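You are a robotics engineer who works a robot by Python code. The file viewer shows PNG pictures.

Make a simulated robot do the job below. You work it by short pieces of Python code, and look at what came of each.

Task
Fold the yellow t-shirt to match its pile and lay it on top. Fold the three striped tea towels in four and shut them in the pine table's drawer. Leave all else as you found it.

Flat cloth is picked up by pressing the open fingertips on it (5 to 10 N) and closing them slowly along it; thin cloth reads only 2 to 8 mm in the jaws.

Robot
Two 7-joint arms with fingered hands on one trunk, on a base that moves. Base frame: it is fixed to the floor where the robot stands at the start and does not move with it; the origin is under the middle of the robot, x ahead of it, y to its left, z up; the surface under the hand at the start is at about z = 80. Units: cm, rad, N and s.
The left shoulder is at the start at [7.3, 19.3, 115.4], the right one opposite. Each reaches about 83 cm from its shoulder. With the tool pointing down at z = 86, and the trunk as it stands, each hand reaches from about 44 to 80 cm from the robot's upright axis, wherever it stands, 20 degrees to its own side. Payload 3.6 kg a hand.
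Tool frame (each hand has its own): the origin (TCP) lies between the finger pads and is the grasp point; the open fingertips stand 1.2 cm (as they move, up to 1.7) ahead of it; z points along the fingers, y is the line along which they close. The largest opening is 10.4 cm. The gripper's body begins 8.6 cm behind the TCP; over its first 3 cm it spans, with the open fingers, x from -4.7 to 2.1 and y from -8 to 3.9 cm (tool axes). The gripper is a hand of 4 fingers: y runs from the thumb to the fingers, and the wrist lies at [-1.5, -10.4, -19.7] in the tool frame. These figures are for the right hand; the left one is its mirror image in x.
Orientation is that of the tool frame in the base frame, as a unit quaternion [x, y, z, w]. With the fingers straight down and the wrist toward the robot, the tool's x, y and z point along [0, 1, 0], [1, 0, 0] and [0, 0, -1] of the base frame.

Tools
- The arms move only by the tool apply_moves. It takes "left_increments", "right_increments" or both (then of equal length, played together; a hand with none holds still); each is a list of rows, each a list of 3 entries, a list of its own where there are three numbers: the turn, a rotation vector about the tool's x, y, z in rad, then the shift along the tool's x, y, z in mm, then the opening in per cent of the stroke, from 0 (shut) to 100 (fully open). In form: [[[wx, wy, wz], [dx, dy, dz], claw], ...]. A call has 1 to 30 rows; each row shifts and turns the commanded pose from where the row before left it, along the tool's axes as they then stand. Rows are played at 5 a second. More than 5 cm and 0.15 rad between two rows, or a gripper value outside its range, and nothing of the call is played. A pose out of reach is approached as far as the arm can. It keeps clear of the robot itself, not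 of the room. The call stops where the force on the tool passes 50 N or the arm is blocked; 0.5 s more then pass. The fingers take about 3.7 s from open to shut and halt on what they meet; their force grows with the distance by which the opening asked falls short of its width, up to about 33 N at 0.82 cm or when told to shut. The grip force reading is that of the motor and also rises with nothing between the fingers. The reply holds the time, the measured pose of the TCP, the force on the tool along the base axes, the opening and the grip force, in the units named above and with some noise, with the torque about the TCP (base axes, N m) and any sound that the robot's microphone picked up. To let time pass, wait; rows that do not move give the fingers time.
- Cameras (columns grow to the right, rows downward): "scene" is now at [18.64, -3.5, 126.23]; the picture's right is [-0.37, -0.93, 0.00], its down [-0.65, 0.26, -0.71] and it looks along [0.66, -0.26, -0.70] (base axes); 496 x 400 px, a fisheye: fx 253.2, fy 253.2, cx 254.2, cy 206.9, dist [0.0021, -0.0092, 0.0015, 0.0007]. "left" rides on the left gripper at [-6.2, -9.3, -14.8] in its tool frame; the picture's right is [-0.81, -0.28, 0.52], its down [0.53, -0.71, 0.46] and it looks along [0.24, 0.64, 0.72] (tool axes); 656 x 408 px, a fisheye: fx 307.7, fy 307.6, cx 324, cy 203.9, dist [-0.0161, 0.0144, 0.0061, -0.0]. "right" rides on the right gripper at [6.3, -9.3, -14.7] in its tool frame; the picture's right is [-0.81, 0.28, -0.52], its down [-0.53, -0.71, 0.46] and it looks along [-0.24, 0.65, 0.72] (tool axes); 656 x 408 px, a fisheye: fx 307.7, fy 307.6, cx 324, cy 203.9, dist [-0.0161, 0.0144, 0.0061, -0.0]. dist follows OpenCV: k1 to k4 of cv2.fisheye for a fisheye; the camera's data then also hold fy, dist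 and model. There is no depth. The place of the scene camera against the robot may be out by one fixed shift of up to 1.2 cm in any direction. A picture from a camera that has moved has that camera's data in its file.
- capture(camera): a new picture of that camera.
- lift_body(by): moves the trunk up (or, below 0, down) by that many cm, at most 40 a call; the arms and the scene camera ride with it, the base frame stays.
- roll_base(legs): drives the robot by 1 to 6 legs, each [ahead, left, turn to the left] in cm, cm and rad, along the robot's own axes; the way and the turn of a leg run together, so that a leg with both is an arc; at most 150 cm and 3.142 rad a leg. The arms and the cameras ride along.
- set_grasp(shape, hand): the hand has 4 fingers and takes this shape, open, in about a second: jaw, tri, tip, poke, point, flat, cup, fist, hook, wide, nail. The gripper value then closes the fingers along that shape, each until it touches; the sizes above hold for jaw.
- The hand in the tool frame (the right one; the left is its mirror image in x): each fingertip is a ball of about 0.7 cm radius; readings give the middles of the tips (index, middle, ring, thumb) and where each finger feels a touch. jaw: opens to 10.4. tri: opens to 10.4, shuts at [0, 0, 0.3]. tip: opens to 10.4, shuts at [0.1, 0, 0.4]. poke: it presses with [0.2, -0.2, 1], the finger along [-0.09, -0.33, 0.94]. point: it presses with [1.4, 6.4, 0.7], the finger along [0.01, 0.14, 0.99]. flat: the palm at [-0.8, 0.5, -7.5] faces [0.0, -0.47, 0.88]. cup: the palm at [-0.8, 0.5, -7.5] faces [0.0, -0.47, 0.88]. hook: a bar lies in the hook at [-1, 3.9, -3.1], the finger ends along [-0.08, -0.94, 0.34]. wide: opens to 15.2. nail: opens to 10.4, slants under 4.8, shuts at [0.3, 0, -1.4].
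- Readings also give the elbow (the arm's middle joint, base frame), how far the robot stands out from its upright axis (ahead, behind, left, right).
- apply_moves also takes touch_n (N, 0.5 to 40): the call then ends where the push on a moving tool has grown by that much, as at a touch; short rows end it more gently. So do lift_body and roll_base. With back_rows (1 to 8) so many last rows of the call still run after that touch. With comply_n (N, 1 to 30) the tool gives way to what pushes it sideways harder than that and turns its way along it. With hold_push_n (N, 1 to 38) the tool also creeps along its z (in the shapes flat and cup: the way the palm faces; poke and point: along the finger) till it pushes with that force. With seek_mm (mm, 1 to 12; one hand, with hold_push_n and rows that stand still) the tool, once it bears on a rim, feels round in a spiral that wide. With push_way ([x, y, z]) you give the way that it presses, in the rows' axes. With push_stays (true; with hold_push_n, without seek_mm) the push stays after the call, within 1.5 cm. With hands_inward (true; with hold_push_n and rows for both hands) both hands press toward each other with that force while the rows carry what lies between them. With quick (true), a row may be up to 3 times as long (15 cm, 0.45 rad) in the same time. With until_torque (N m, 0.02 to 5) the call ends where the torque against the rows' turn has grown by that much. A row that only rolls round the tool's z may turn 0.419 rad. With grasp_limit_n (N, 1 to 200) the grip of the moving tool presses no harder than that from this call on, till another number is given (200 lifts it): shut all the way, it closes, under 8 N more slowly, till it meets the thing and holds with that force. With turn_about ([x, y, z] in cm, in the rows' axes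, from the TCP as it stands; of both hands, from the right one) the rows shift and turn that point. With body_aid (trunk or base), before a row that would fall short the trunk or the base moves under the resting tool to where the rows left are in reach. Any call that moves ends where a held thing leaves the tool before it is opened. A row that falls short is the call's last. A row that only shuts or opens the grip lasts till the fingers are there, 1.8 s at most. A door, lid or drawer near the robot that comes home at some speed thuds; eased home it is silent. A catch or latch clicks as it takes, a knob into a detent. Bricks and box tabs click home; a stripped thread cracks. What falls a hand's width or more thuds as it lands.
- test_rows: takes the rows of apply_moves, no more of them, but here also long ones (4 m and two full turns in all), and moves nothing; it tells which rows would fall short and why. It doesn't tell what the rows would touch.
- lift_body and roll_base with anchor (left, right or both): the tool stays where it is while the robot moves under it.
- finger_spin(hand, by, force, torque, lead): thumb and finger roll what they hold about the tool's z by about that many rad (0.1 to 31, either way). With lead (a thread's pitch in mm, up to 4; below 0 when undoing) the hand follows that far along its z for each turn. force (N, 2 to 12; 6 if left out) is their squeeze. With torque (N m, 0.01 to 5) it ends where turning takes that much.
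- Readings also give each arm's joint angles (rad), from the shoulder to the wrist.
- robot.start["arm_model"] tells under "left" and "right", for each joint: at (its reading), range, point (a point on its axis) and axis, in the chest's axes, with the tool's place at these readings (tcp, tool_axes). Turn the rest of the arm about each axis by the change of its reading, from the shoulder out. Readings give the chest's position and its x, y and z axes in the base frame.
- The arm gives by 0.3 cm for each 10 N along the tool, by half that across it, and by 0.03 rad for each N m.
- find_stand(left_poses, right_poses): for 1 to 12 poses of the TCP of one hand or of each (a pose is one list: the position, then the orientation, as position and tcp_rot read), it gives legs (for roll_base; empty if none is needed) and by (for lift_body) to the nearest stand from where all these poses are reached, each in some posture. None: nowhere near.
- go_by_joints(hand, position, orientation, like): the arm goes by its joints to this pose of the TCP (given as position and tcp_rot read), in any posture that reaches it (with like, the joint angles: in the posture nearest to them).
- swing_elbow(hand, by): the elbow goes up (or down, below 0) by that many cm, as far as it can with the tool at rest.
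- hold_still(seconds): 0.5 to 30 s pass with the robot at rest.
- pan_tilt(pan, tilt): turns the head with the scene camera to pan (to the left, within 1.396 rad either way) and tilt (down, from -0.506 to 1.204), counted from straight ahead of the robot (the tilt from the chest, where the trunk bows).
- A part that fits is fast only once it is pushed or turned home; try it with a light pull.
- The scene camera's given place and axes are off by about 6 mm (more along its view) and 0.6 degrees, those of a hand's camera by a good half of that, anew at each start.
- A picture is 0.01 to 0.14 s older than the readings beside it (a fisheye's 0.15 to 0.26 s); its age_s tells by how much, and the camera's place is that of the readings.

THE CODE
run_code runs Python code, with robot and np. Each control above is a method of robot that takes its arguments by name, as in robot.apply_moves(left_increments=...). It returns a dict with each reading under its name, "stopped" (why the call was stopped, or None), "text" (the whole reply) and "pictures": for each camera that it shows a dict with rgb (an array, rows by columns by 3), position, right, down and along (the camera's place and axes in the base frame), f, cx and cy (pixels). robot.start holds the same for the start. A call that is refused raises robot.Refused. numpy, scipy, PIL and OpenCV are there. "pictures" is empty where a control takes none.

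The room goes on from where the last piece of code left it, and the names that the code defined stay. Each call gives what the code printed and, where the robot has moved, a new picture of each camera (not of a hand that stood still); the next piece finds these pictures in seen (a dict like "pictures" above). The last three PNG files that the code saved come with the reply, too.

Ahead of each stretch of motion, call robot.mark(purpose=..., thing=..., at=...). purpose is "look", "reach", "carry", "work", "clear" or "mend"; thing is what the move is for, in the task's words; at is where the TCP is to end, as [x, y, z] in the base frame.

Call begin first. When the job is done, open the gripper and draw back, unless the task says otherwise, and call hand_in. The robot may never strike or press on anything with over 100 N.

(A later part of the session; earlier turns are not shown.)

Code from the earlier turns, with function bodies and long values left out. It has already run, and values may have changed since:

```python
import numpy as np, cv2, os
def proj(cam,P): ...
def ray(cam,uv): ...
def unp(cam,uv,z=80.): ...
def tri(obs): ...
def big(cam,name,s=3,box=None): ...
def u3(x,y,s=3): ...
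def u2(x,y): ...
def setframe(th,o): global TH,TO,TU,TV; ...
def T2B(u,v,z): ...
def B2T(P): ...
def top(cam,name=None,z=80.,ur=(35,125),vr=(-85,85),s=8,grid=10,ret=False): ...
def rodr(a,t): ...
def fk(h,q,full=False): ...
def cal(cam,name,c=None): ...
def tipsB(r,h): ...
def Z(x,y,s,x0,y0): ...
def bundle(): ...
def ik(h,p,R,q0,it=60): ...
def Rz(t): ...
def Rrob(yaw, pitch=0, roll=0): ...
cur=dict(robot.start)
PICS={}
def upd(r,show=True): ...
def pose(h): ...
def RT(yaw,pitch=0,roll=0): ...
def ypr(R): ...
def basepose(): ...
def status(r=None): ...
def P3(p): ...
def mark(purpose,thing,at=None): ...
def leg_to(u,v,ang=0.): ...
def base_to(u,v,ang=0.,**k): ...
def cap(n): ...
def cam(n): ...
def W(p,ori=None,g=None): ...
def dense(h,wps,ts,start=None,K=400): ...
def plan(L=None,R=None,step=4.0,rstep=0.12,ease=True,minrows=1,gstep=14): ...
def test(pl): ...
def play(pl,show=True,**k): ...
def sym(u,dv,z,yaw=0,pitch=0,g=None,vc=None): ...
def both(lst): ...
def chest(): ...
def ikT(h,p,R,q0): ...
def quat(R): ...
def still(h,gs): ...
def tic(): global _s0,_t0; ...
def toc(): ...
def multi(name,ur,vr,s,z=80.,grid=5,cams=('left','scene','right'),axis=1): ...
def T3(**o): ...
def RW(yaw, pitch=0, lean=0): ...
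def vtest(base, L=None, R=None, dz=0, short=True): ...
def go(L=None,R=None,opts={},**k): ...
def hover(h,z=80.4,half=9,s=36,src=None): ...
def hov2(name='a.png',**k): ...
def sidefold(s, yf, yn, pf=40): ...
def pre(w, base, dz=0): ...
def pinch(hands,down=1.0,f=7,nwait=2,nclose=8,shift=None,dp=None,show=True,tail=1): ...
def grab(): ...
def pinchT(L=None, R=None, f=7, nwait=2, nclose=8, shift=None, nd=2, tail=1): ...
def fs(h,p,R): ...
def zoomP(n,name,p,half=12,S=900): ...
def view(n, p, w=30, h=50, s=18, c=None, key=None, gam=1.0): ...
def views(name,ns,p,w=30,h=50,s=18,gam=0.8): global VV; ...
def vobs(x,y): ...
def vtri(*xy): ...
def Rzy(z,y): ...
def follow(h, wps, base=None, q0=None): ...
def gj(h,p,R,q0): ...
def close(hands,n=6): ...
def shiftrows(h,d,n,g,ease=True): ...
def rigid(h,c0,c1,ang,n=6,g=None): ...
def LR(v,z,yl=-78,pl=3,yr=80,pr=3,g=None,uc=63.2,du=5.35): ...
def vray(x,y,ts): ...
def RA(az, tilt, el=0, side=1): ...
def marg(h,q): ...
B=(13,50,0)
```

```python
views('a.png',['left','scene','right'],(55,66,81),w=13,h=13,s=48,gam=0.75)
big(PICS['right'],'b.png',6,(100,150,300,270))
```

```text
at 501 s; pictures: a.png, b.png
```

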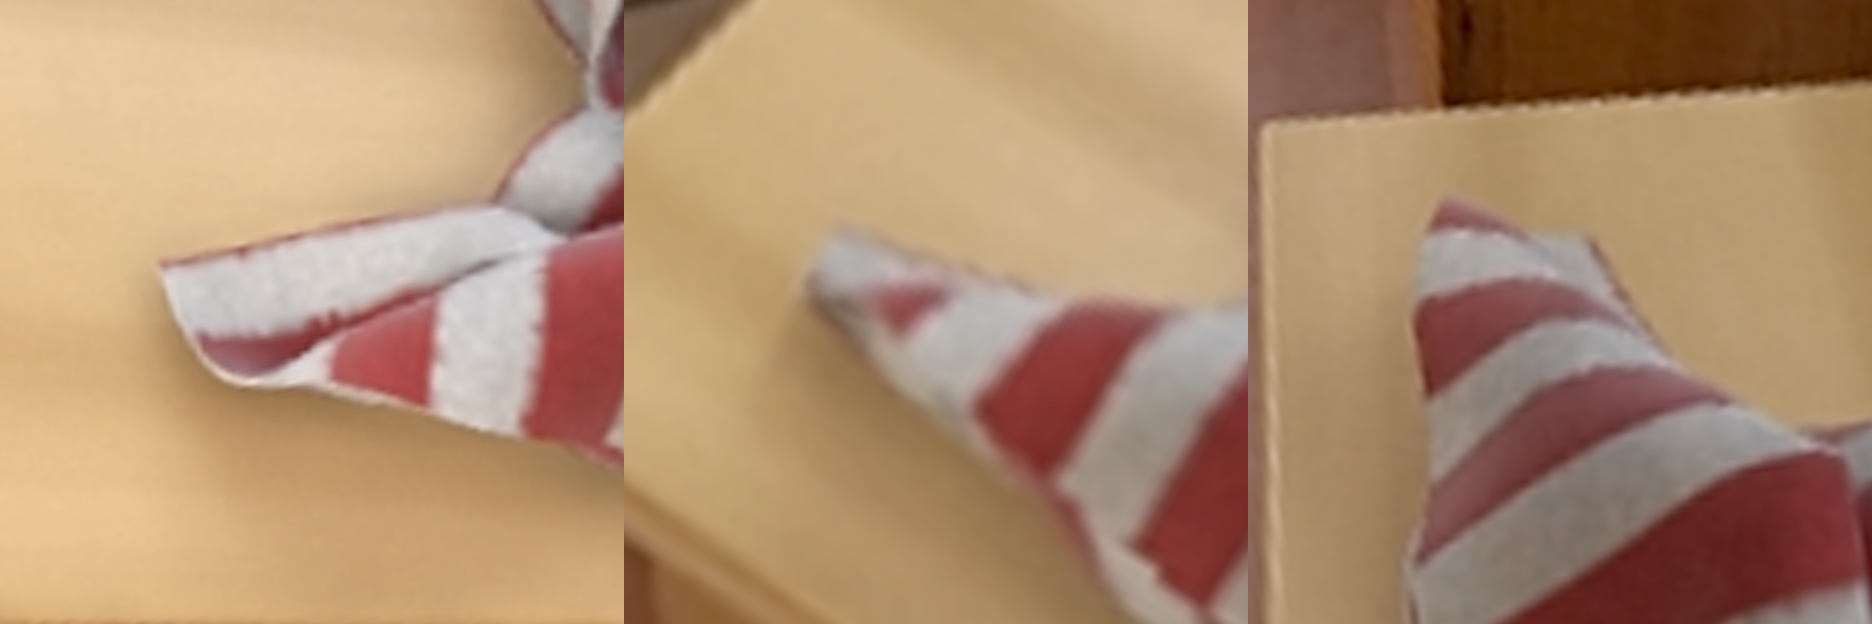

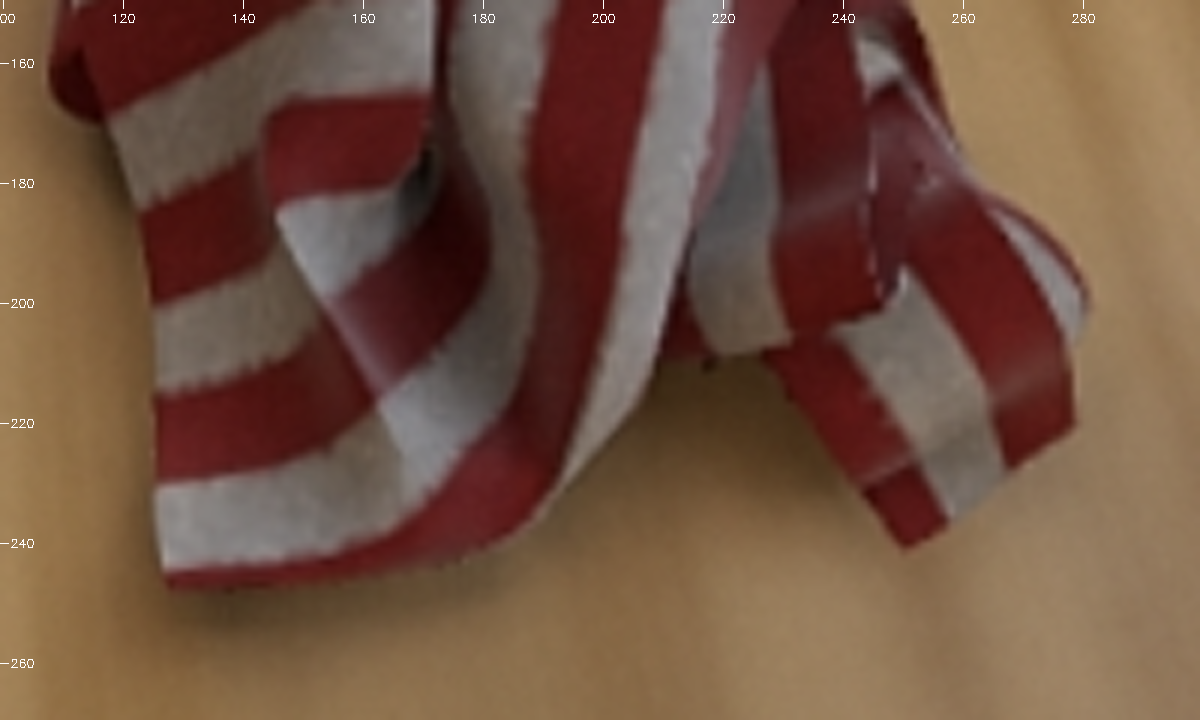

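```python
status()
```

```text
  L [58.5 67.9 98. ] ypr [-51.   6.   0.] w 3.71 gf 0.1 F [ 0.2 -0.2  0.2] q [2.4, 1.36, -1.87, 2.19, 1.67, -0.78, -0.07] elb [ 30.  98. 117.]
  R [62.1 34.9 97. ] ypr [49.  6. -0.] w 3.47 gf 0.1 F [-0.6 -0.5  0. ] q [1.66, 1.07, -1.05, 2.09, 1.4, -1.05, 0.1] elb [ 36.   3. 109.]
  base [ 1.3050e+01  4.9236e+01 -8.0000e-03] t 501.1 chest [ 18.8  48.9 116.1]
at 501 s; pictures: none, as the robot has not moved
```

```python
for n in ['scene','left','right']:
    r=robot.capture(camera=n); upd(r,False); PICS[n]=r['pictures'][n]
big(PICS['scene'],'a.png',2.4)
big(PICS['left'],'b.png',2)
big(PICS['right'],'c.png',2)
```

```text
at 501 s; pictures: a.png, b.png, c.png
```

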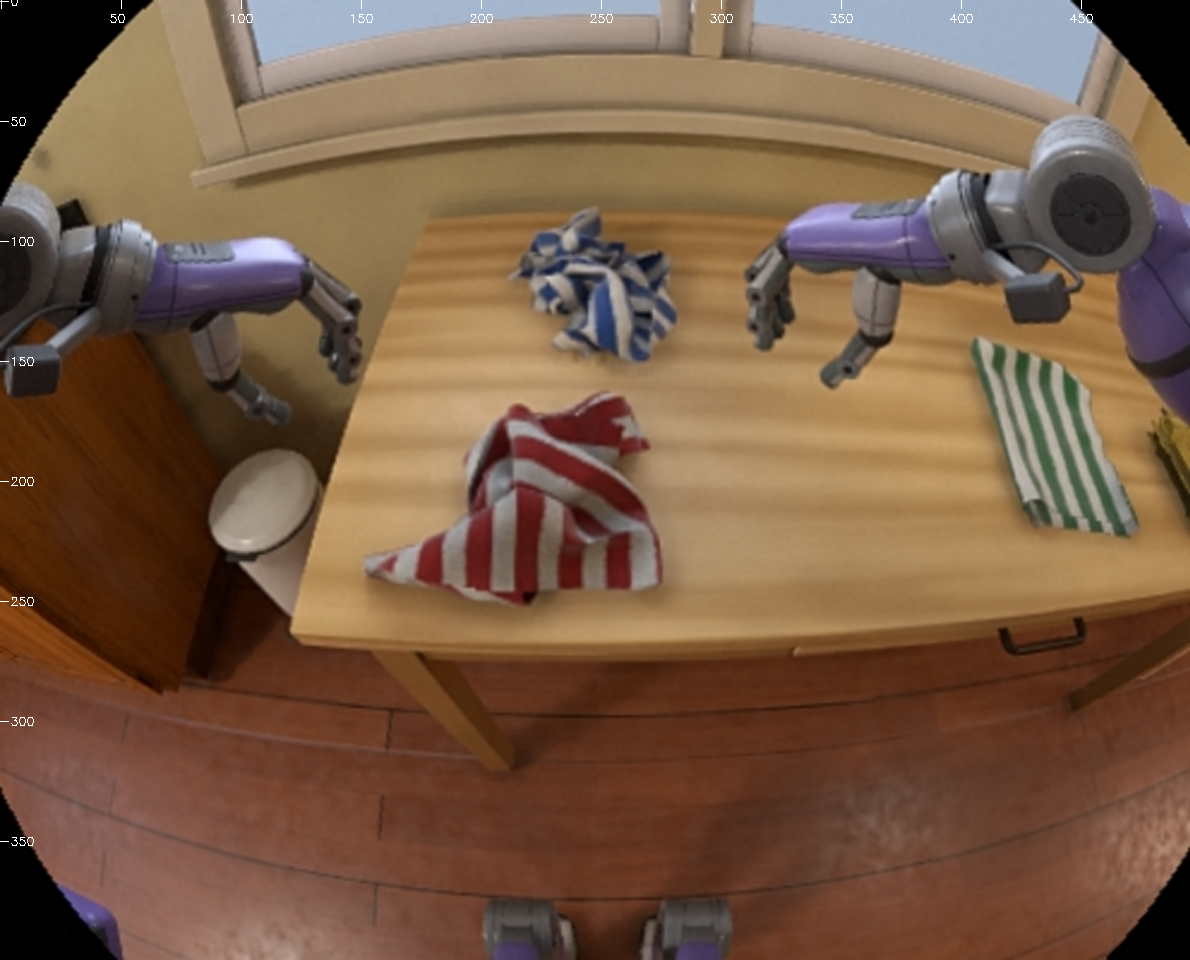

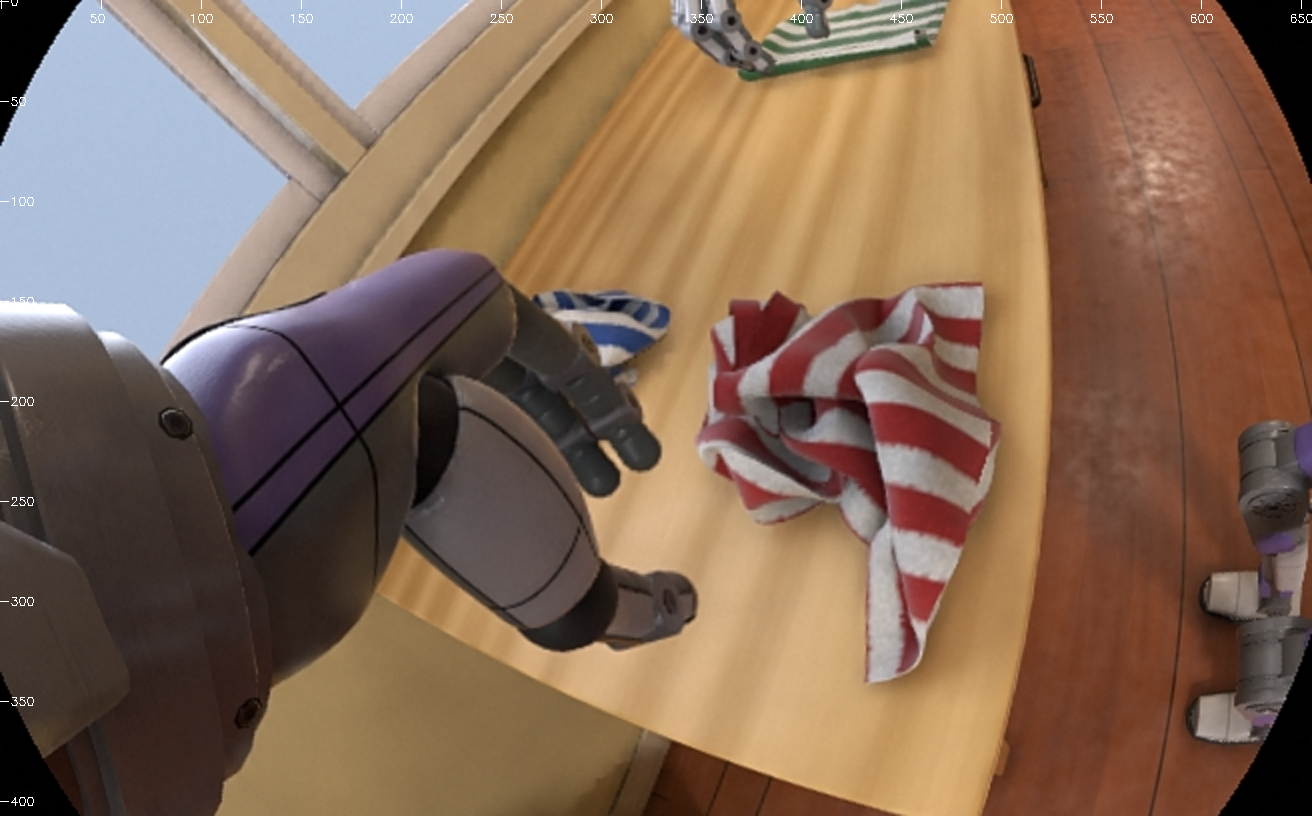

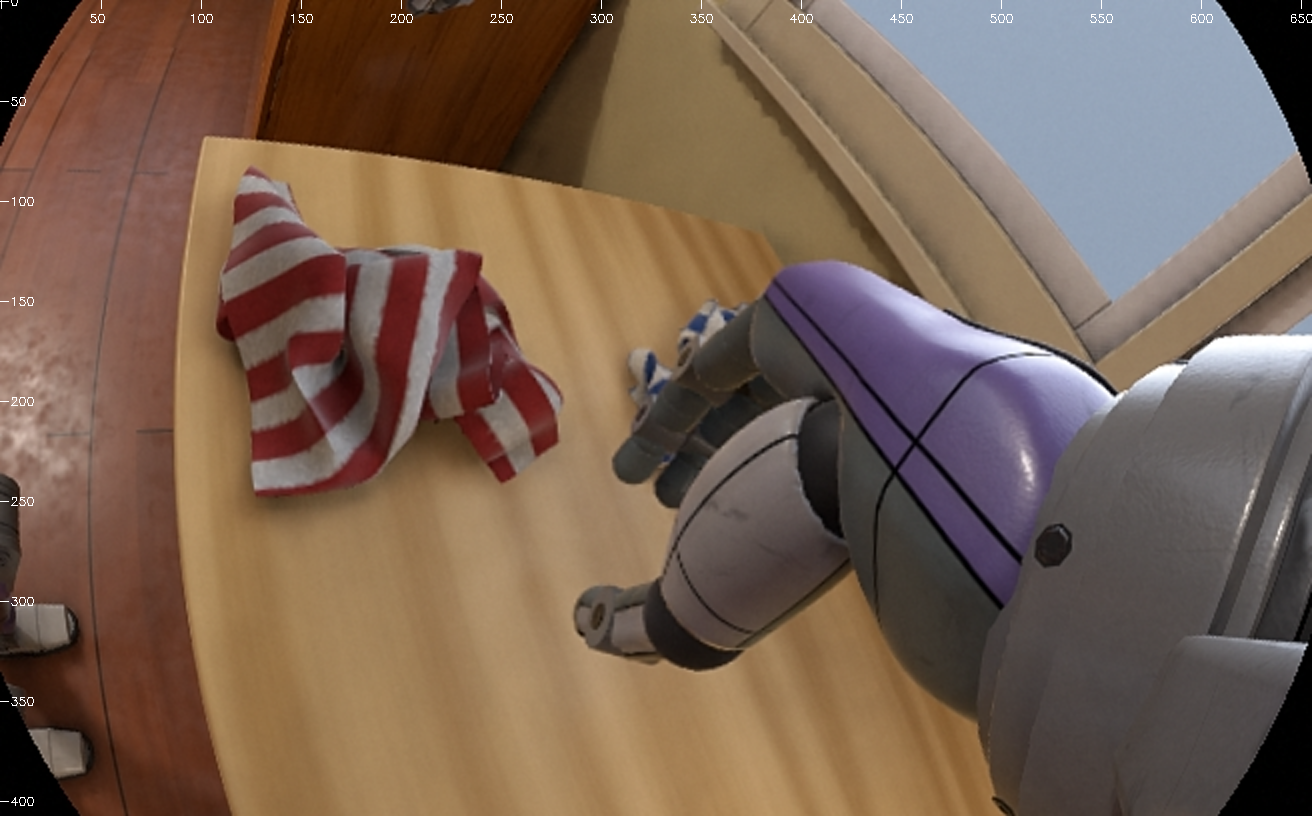

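```python
multi('a.png',(46,78),(38,76),16,z=81,cams=('left','scene','right'))
views('b.png',['left','scene','right'],(55,66,81),w=18,h=16,s=36)
views('c.png',['left','scene','right'],(54,46,81),w=18,h=16,s=36)
```

```text
at 501 s; pictures: a.png, b.png, c.png
```

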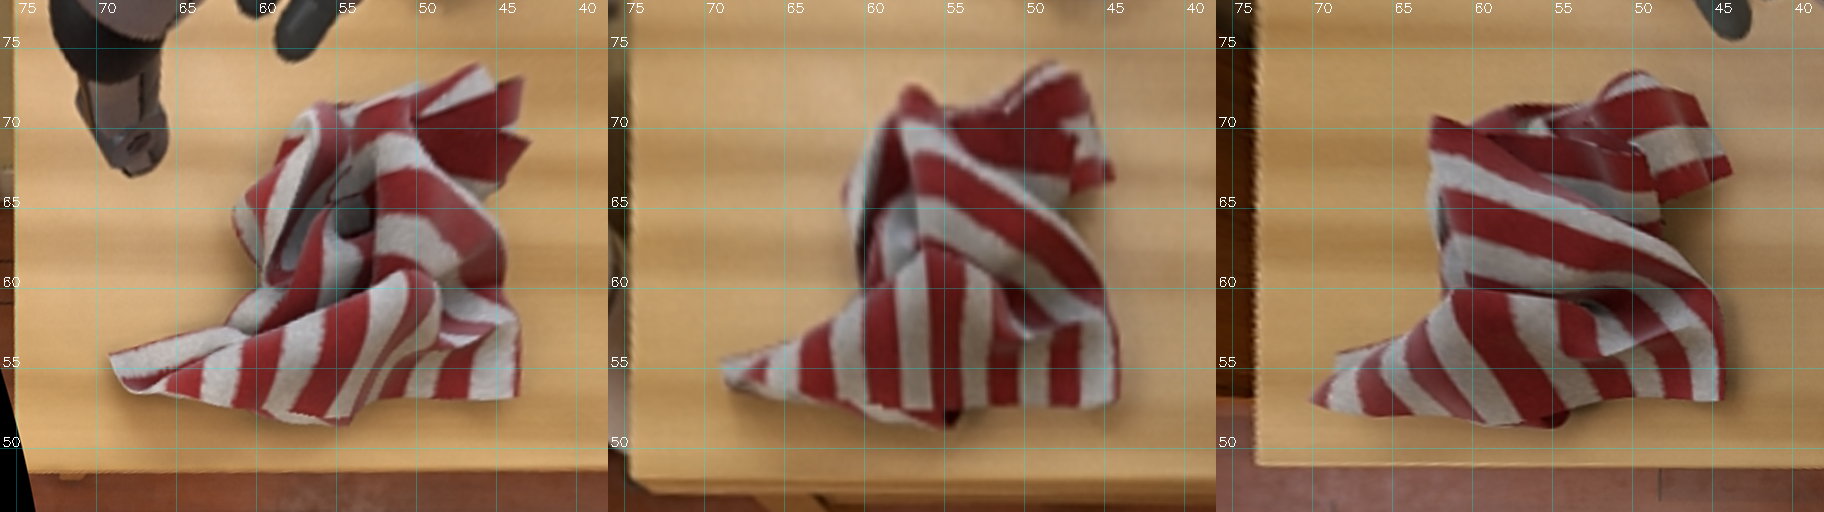

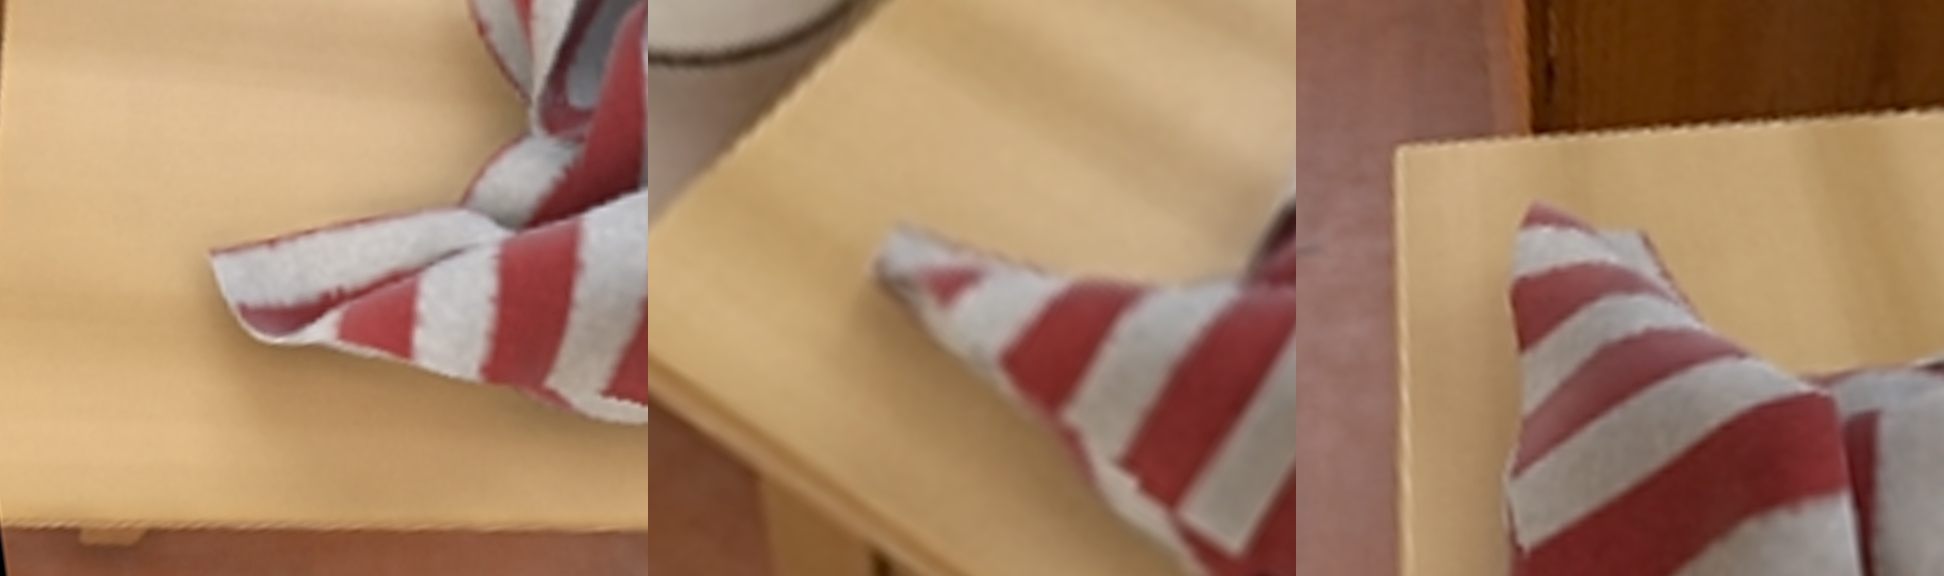

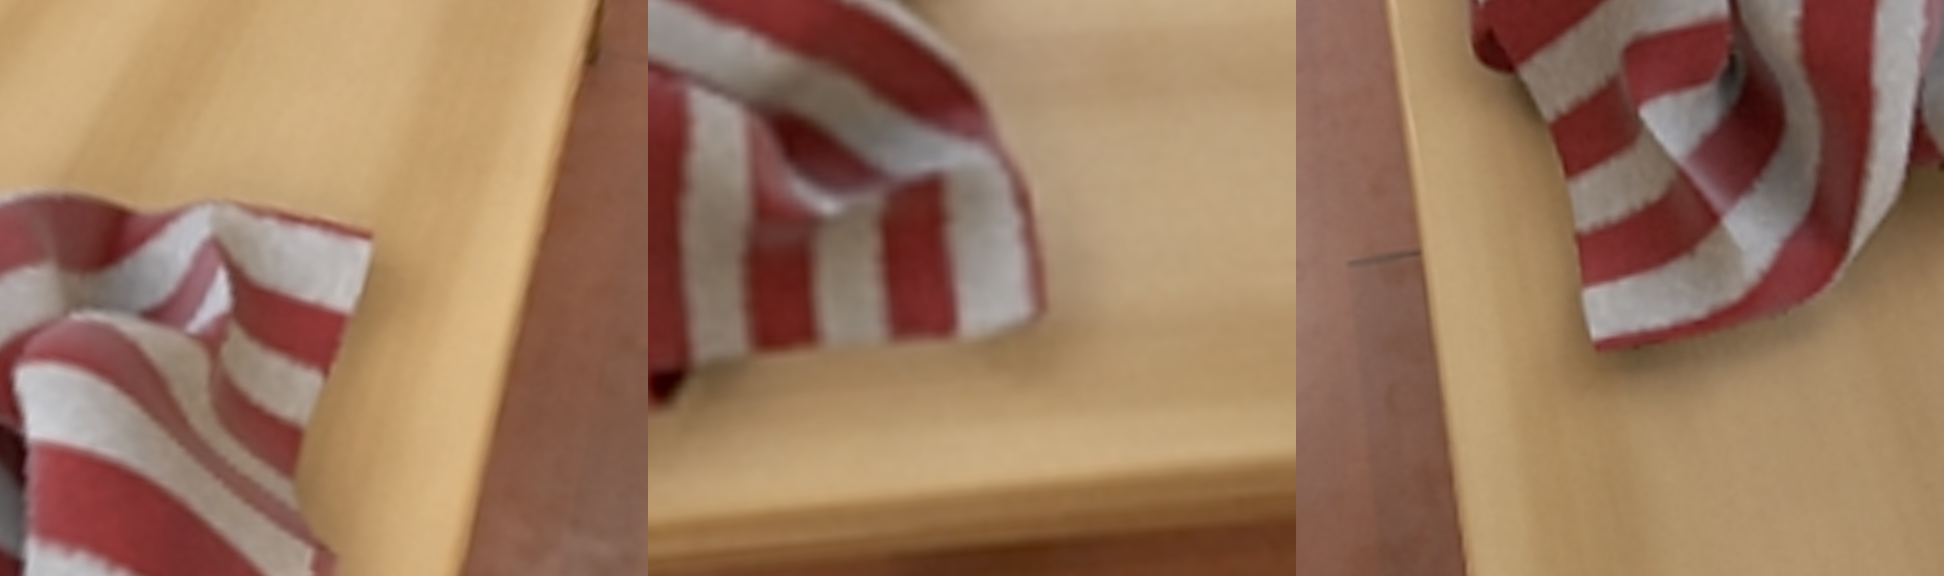

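```python
views('b.png',['left','scene','right'],(55,66,81),w=18,h=16,s=36)
print('tip'); vtri((212,253),(897,226),(1645,232))
Lp={'2/3':(300,345),'3/4':(340,340),'4/5':(415,358),'5/6':(480,382),'6/7':(550,388)}
Sp={'a':(920,275),'b':(950,307),'c':(1000,360),'d':(1060,415),'e':(1122,465)}
Rp={'A':(1530,205),'B':(1520,228),'C':(1513,275),'D':(1518,352),'E':(1510,410),'F':(1513,475)}
for k,l in Lp.items():
    for kk,s in Sp.items():
        p,res=tri([vobs(*l),vobs(*s)]); 
        if max(np.linalg.norm(x) for x in res)<2.5: print(k,kk,B2T(p).round(1),[np.round(np.linalg.norm(x),1) for x in res])
for k,l in Rp.items():
    for kk,s in Sp.items():
        p,res=tri([vobs(*l),vobs(*s)]); 
        if max(np.linalg.norm(x) for x in res)<2.5 and 79<B2T(p)[2]<88: print(k,kk,B2T(p).round(1),[np.round(np.linalg.norm(x),1) for x in res])
for n in ['left','scene','right']: print(n,B2T(np.array(cam(n)['position'])).round(1))
```

```text
tip
[56.  69.2 80.4] [[-0.1, 1.1], [0.6, -0.7], [-0.9, -0.0]]
3/4 a [52.9 66.1 83.8] [np.float64(0.3), np.float64(0.1)]
3/4 b [53.4 65.7 82. ] [np.float64(1.4), np.float64(0.7)]
4/5 a [51.8 65.  86.3] [np.float64(2.2), np.float64(1.1)]
4/5 b [52.2 64.5 84.7] [np.float64(1.0), np.float64(0.5)]
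4/5 c [53.  63.6 81.9] [np.float64(0.7), np.float64(0.4)]
5/6 b [51.2 63.6 86.8] [np.float64(2.2), np.float64(1.1)]
5/6 c [51.8 62.7 84.4] [np.float64(0.4), np.float64(0.2)]
5/6 d [52.6 61.6 81.5] [np.float64(2.2), np.float64(1.2)]
6/7 d [51.8 60.7 83.9] [np.float64(1.2), np.float64(0.7)]
6/7 e [52.5 59.5 81.3] [np.float64(1.6), np.float64(0.9)]
A a [52.7 65.9 84.2] [np.float64(0.6), np.float64(0.4)]
A b [52.3 64.7 84.9] [np.float64(2.3), np.float64(1.5)]
B b [52.3 64.7 84.4] [np.float64(0.1), np.float64(0.1)]
C c [51.9 62.8 84.3] [np.float64(0.6), np.float64(0.4)]
D d [51.9 60.9 83.5] [np.float64(0.4), np.float64(0.2)]
E e [51.6 58.8 83.6] [np.float64(0.3), np.float64(0.2)]
left [ 46.7  72.2 111.4]
scene [ 31.3  48.4 123.8]
right [ 50.9  31.  110.9]
at 501 s; pictures: b.png
```

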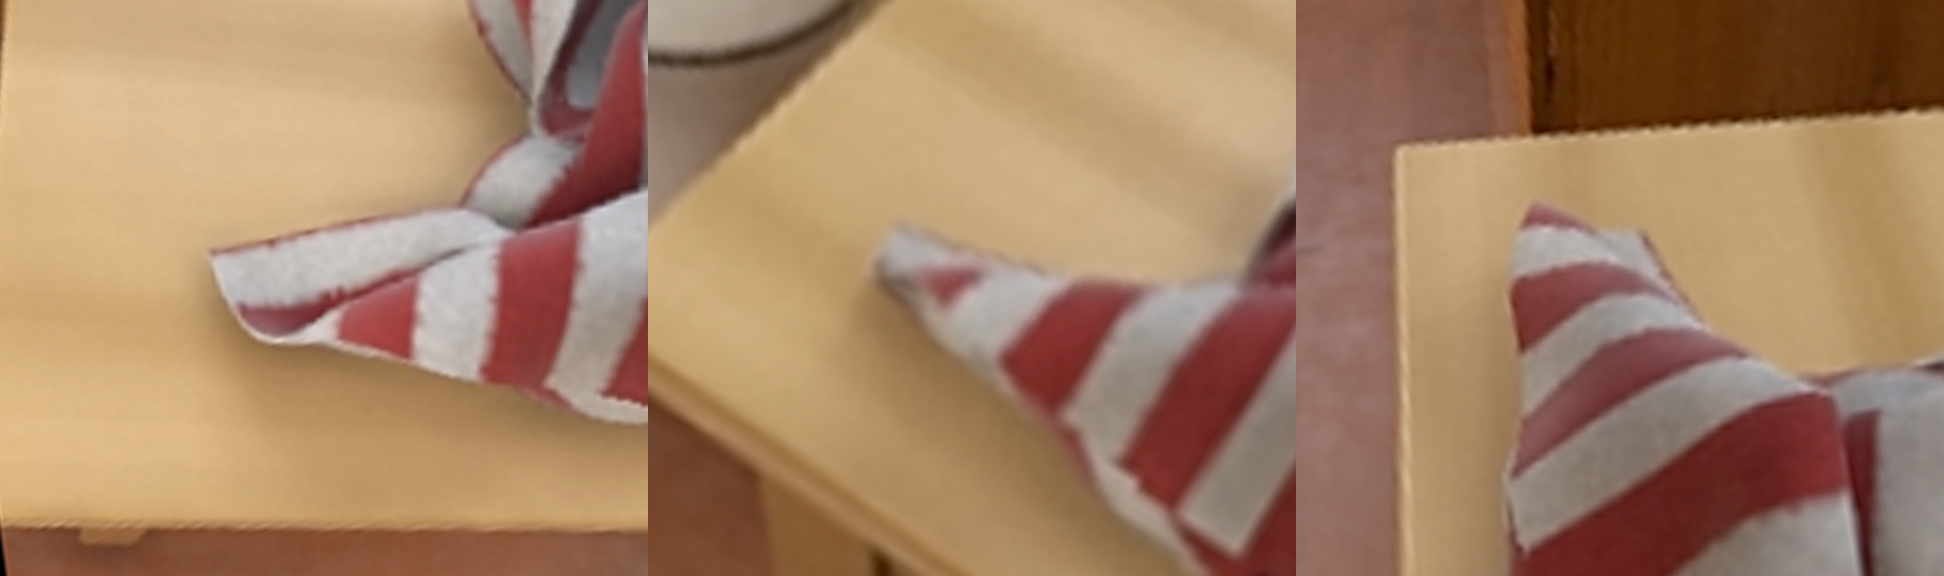

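```python
views('c.png',['left','scene','right'],(54,46,81),w=18,h=16,s=36)
vtri((370,238),(1032,315),(1594,342))
vtri((350,312),(958,337),(1585,290))
vtri((326,370),(890,340),(1578,232))
vtri((213,205),(990,150),(1760,250))
views('b.png',['left','scene','right'],(54.5,45,81.5),w=9,h=9,s=70)
```

```text
[53.  44.4 81.4] [[1.2, 0.9], [0.5, -0.9], [-0.0, -0.3]]
[53.  46.4 80.5] [[1.1, 1.0], [0.5, -1.1], [-0.6, -0.1]]
[53.2 48.4 80.3] [[0.9, 0.7], [0.2, -1.0], [-0.5, 0.3]]
[57.5 45.3 82.7] [[-0.9, -0.4], [-0.8, -0.6], [-1.9, 1.8]]
at 501 s; pictures: c.png, b.png
```

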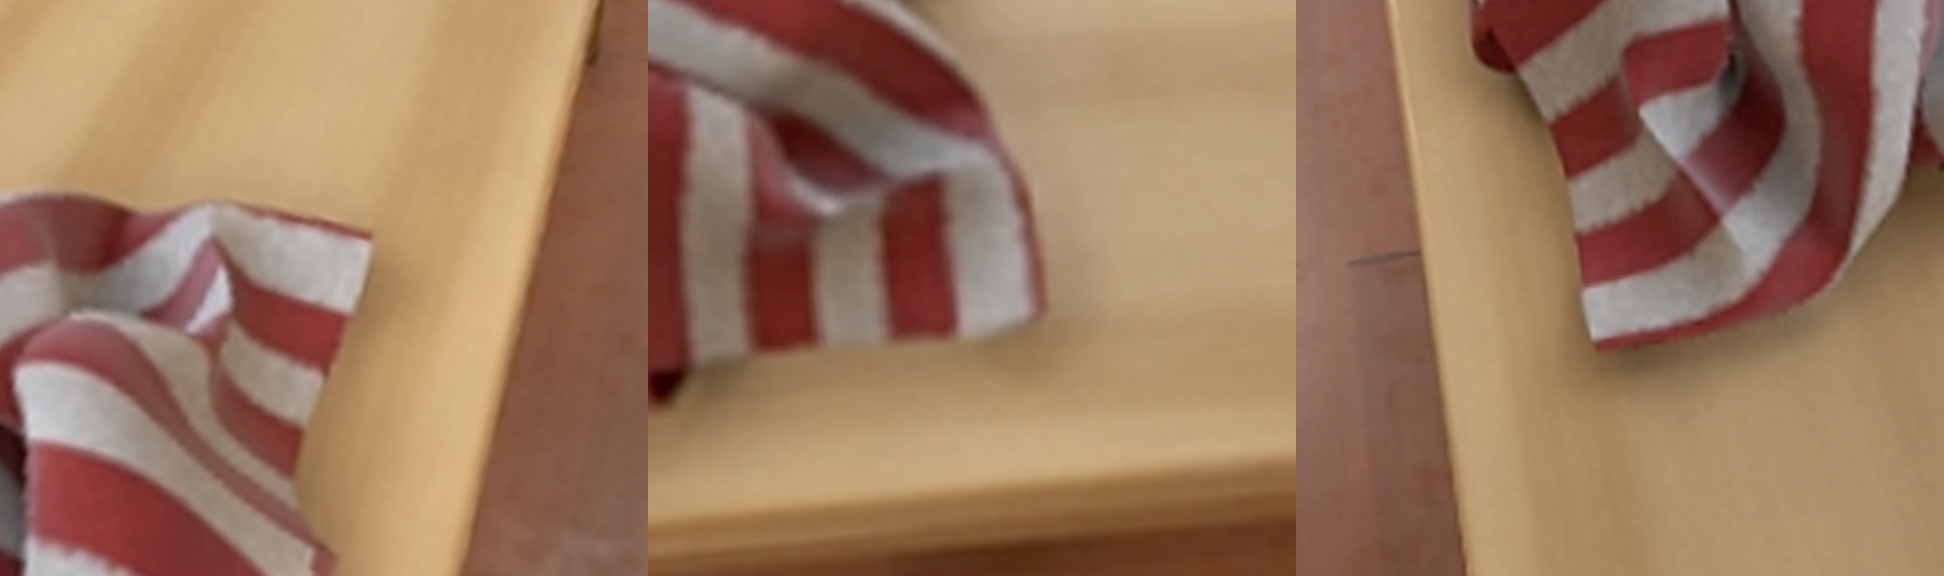

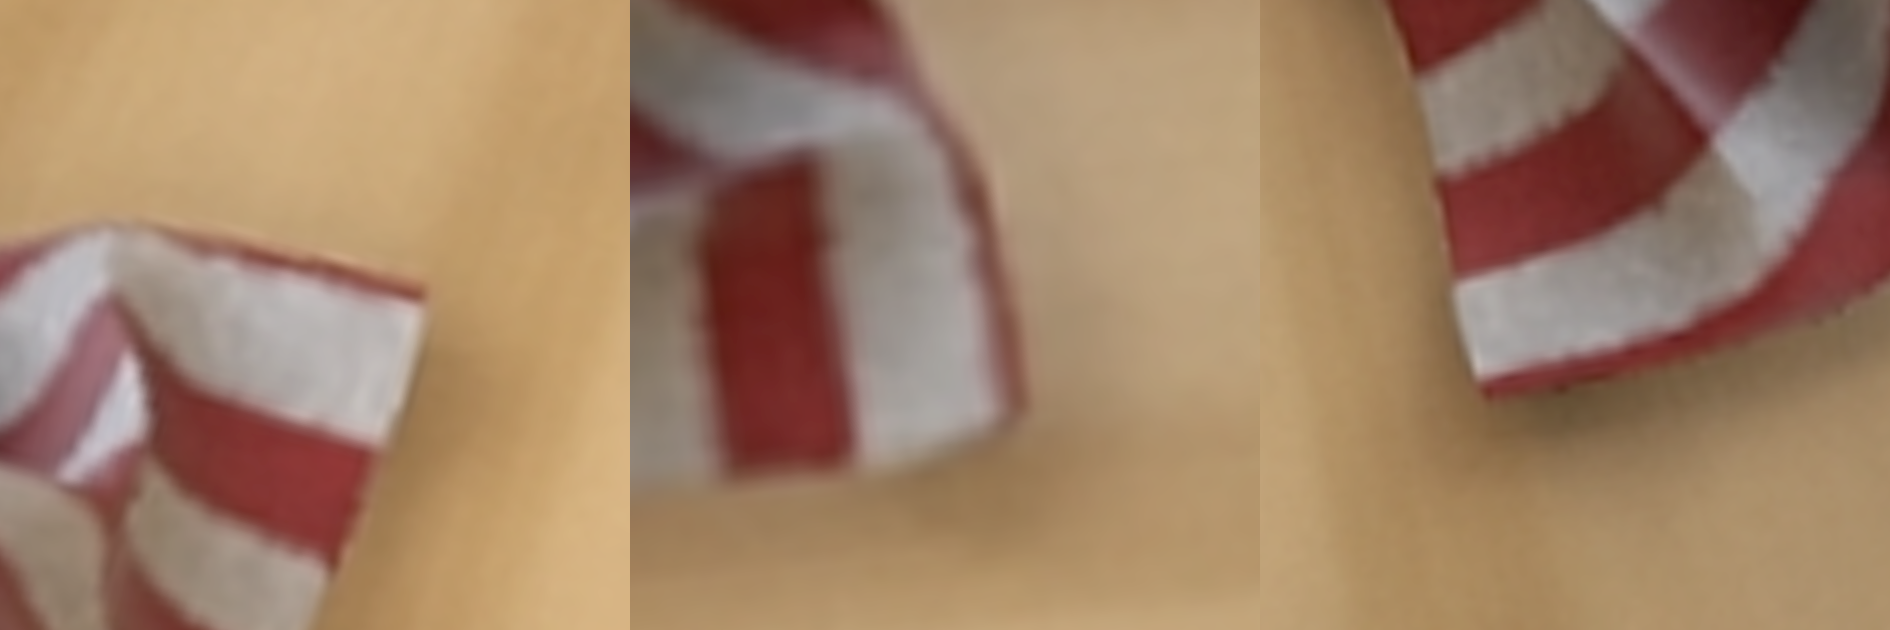

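```python
tic()
mark('reach','red striped tea towel, its free corner',(55.8,67.6,81.3))
r=go(L=[W((56.3,67.8,89),RT(-78,3),38),W((55.8,67.6,83.4),RT(-80,3),38)])
toc()
```

```text
L [55.8 67.7 83.4] ypr [-80.   3.  -0.] w 3.89 gf 0.0 F [ 0.2 -0.2  0.2] q [2.05, 1.21, -1.96, 1.96, 2.01, -0.69, -0.98] elb [ 35.  96. 114.]
  R [62.1 34.9 97. ] ypr [49.  6. -0.] w 3.47 gf 0.0 F [-0.5 -0.6  0.1] q [1.67, 1.07, -1.05, 2.09, 1.4, -1.05, 0.1] elb [ 36.   3. 109.]
  base [ 1.3052e+01  4.9258e+01 -8.0000e-03] t 503.1 chest [ 18.9  48.9 116.1]
wall 2 s for sim 2.0 s; now 11:13
at 503 s; pictures: scene, left
```

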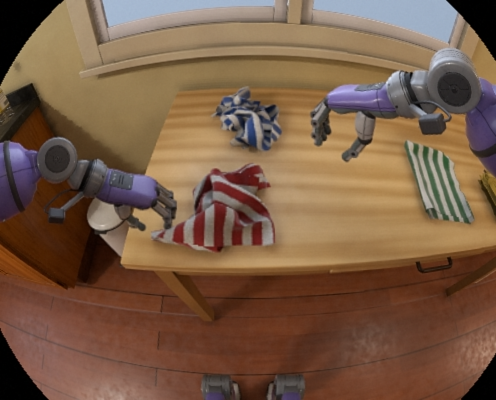

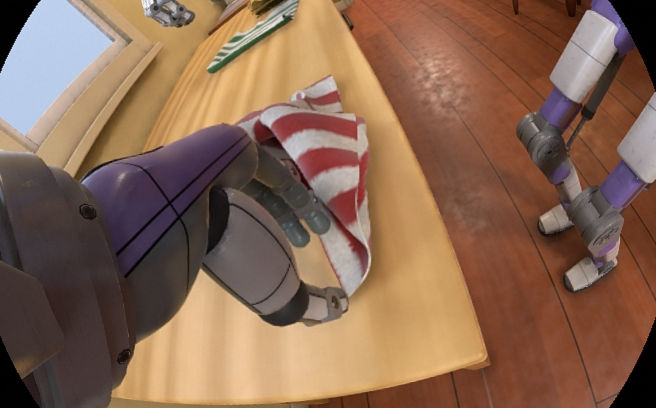

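```python
grab()
print(B2T(tipsB(cur,'left')).round(1))
views('b.png',['left','scene','right'],(55.5,67,81),w=16,h=16,s=38)
```

```text
[[55.6 65.  83.1]
 [57.4 65.2 83.1]
 [59.  65.4 83.5]
 [55.3 70.2 82.9]]
at 503 s; pictures: b.png
```

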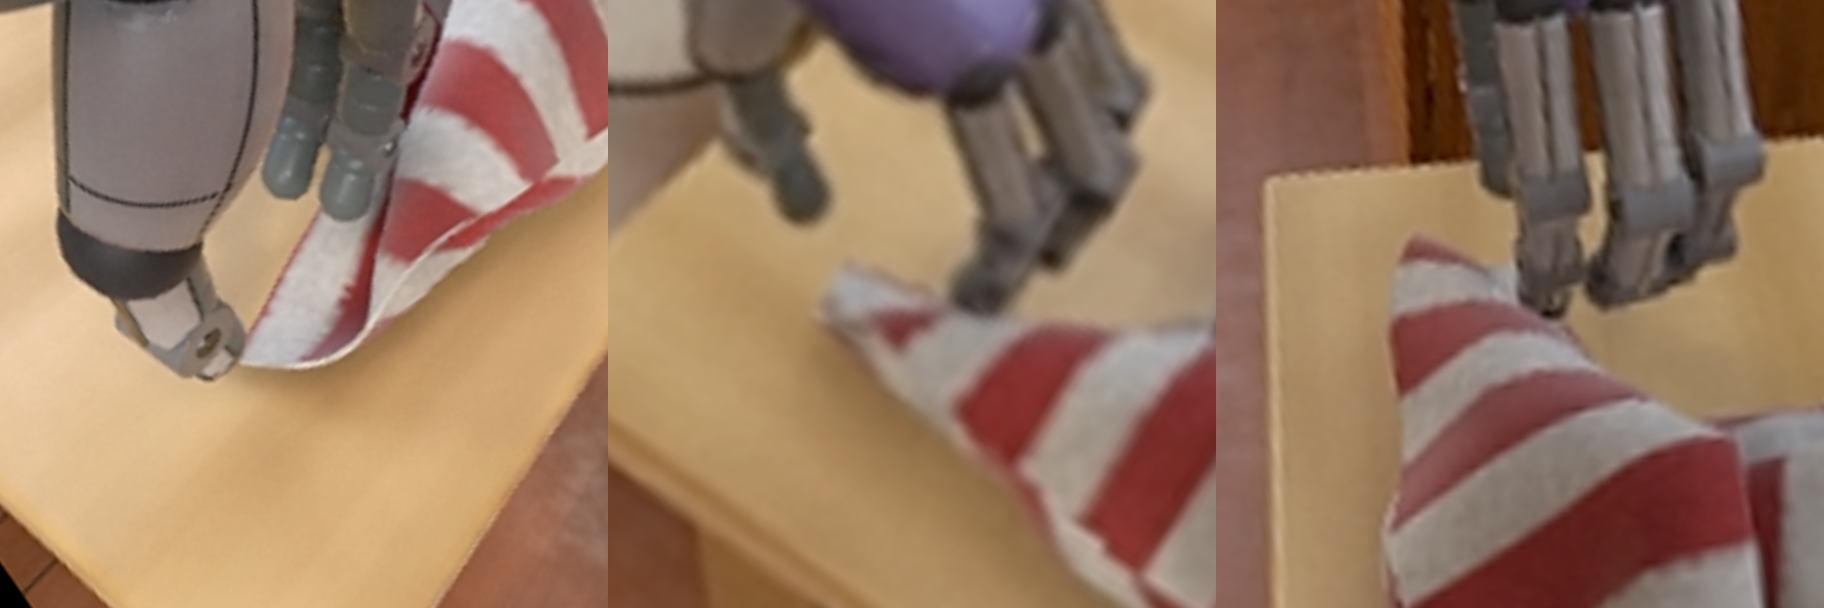

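```python
tic()
r=pinchT(L=((55.7,67.2,81.5),None),f=7,tail=2)
toc()
```

```text
L [55.8 67.1 81.1] ypr [-80.   3.   0.] w 0.99 gf 11.7 F [-0.5 -1.3  7. ] q [1.98, 1.18, -1.95, 1.93, 2.0, -0.63, -1.0] elb [ 35.  96. 113.]
  R [62.1 34.9 97. ] ypr [49.  6. -0.] w 3.47 gf 0.1 F [-0.6 -0.3  0.2] q [1.67, 1.07, -1.05, 2.09, 1.4, -1.05, 0.1] elb [ 36.   3. 109.]
  base [ 1.3052e+01  4.9258e+01 -8.0000e-03] t 507.8 chest [ 18.8  48.9 116.1]
left_increments [[-0.61, 0.99, 0.28], [1.05, 1.05, 0.36], [2.84, 0.65, 0.0], [-0.11, -0.23, -0.11]]
wall 20 s for sim 4.7 s; now 11:13
at 508 s; pictures: scene, left
```

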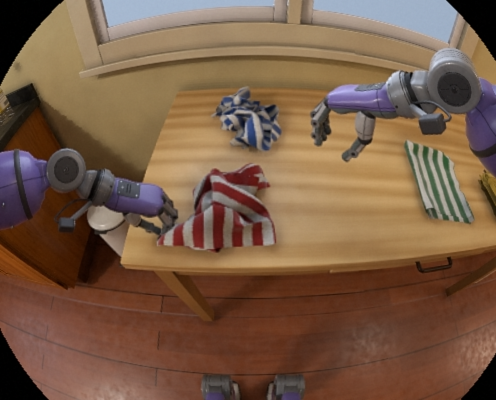

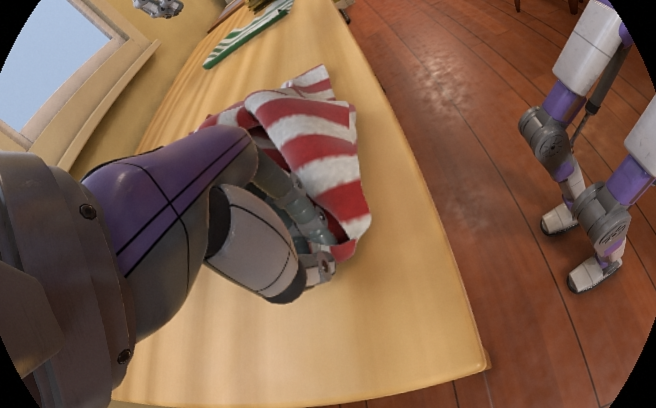

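```python
grab()
views('b.png',['left','scene','right'],(55.5,67,81),w=16,h=16,s=38)
```

```text
at 508 s; pictures: b.png
```

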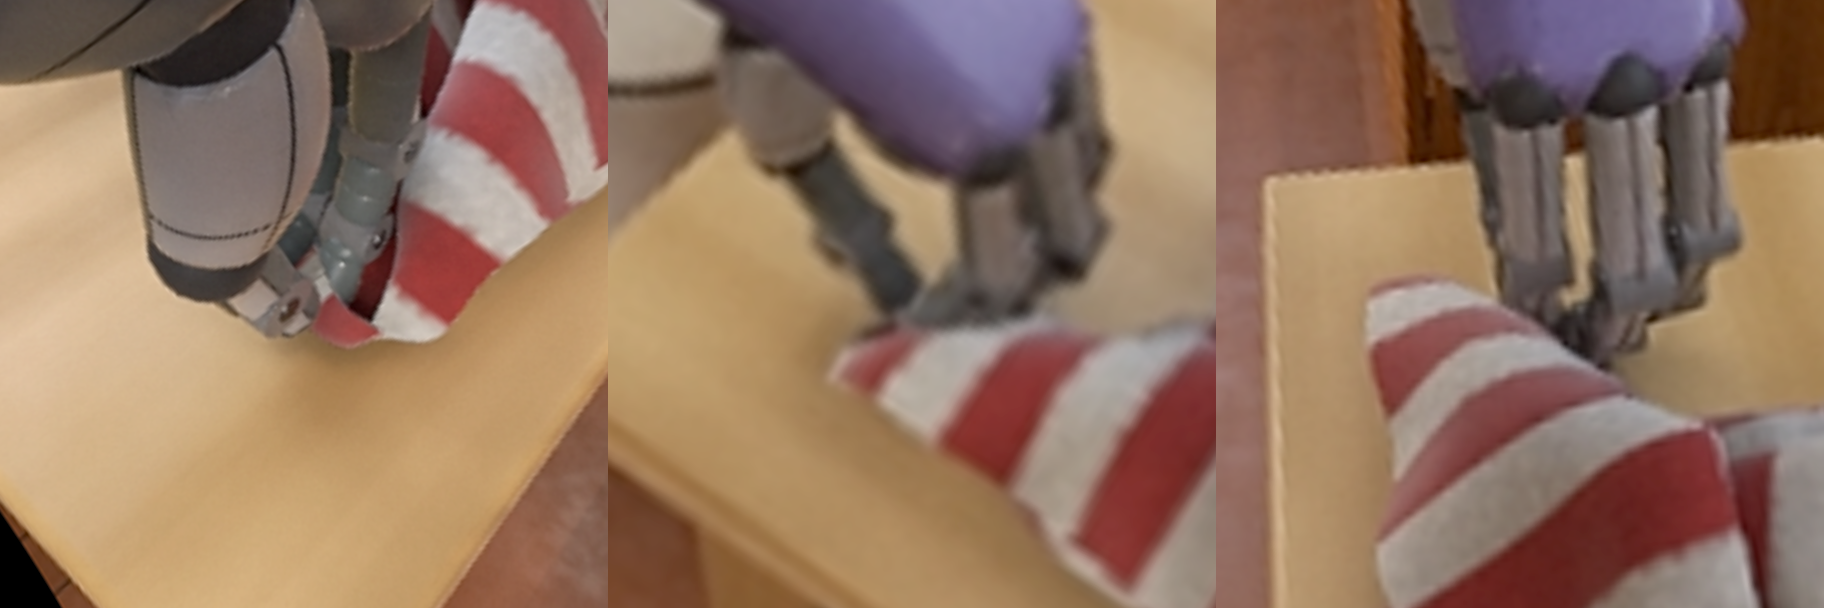

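```python
tic()
mark('work','red striped tea towel: draw the short edge out straight',(55,86,90))
r=go(L=[W((55.6,69,84),RT(-68,3),0),W((55.2,77,87),RT(-35,3),0),W((55,86,89),RT(-10,3),0)],
     R=[W((61.5,36,97),RT(46,6),36),W((60,40,96),RT(38,5),36),W((58,44,95),RT(30,4),36)],step=2.5)
toc()
```

```text
L [54.9 86.  88.8] ypr [-10.   3.   0.] w 0.83 gf 12.1 F [-0.2 -0.1 -0.2] q [2.22, 1.78, -1.95, 2.21, 1.12, -0.74, 0.43] elb [ 17.  99. 114.]
  R [58. 44. 95.] ypr [30.  4.  0.] w 3.47 gf 0.0 F [-0.4 -0.7  0.3] q [1.67, 0.78, -1.17, 2.33, 0.87, -1.4, 0.91] elb [ 43.   9. 107.]
  base [ 1.3056e+01  4.9249e+01 -8.0000e-03] t 510.9 chest [ 18.9  48.9 116.2]
wall 15 s for sim 3.1 s; now 11:14
at 511 s; pictures: scene, right, left
```

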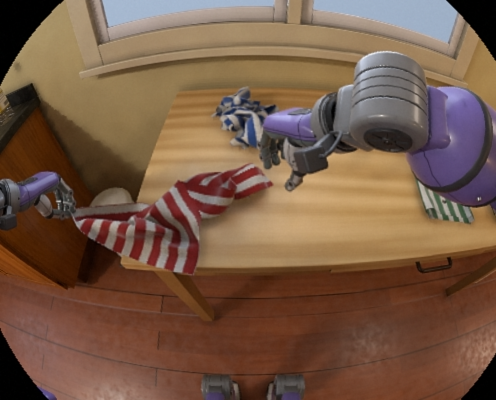

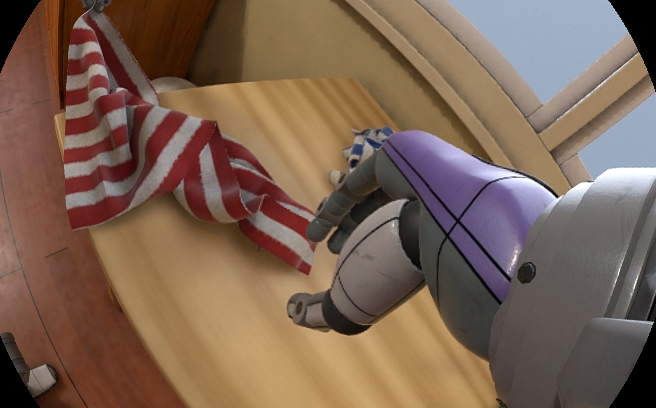

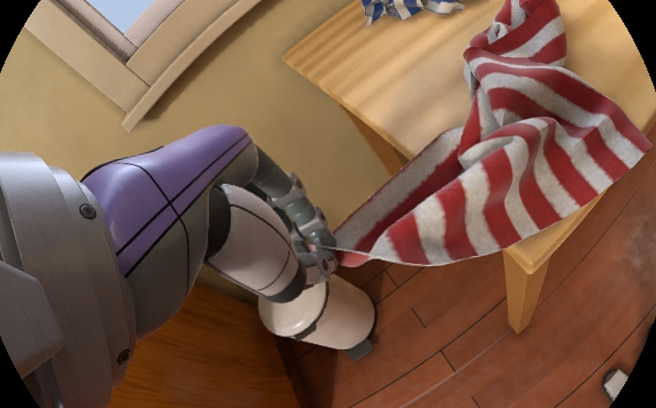

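```python
grab()
multi('a.png',(46,78),(38,90),12,z=81,cams=('left','scene','right'))
big(PICS['right'],'b.png',2)
```

```text
at 511 s; pictures: a.png, b.png
```

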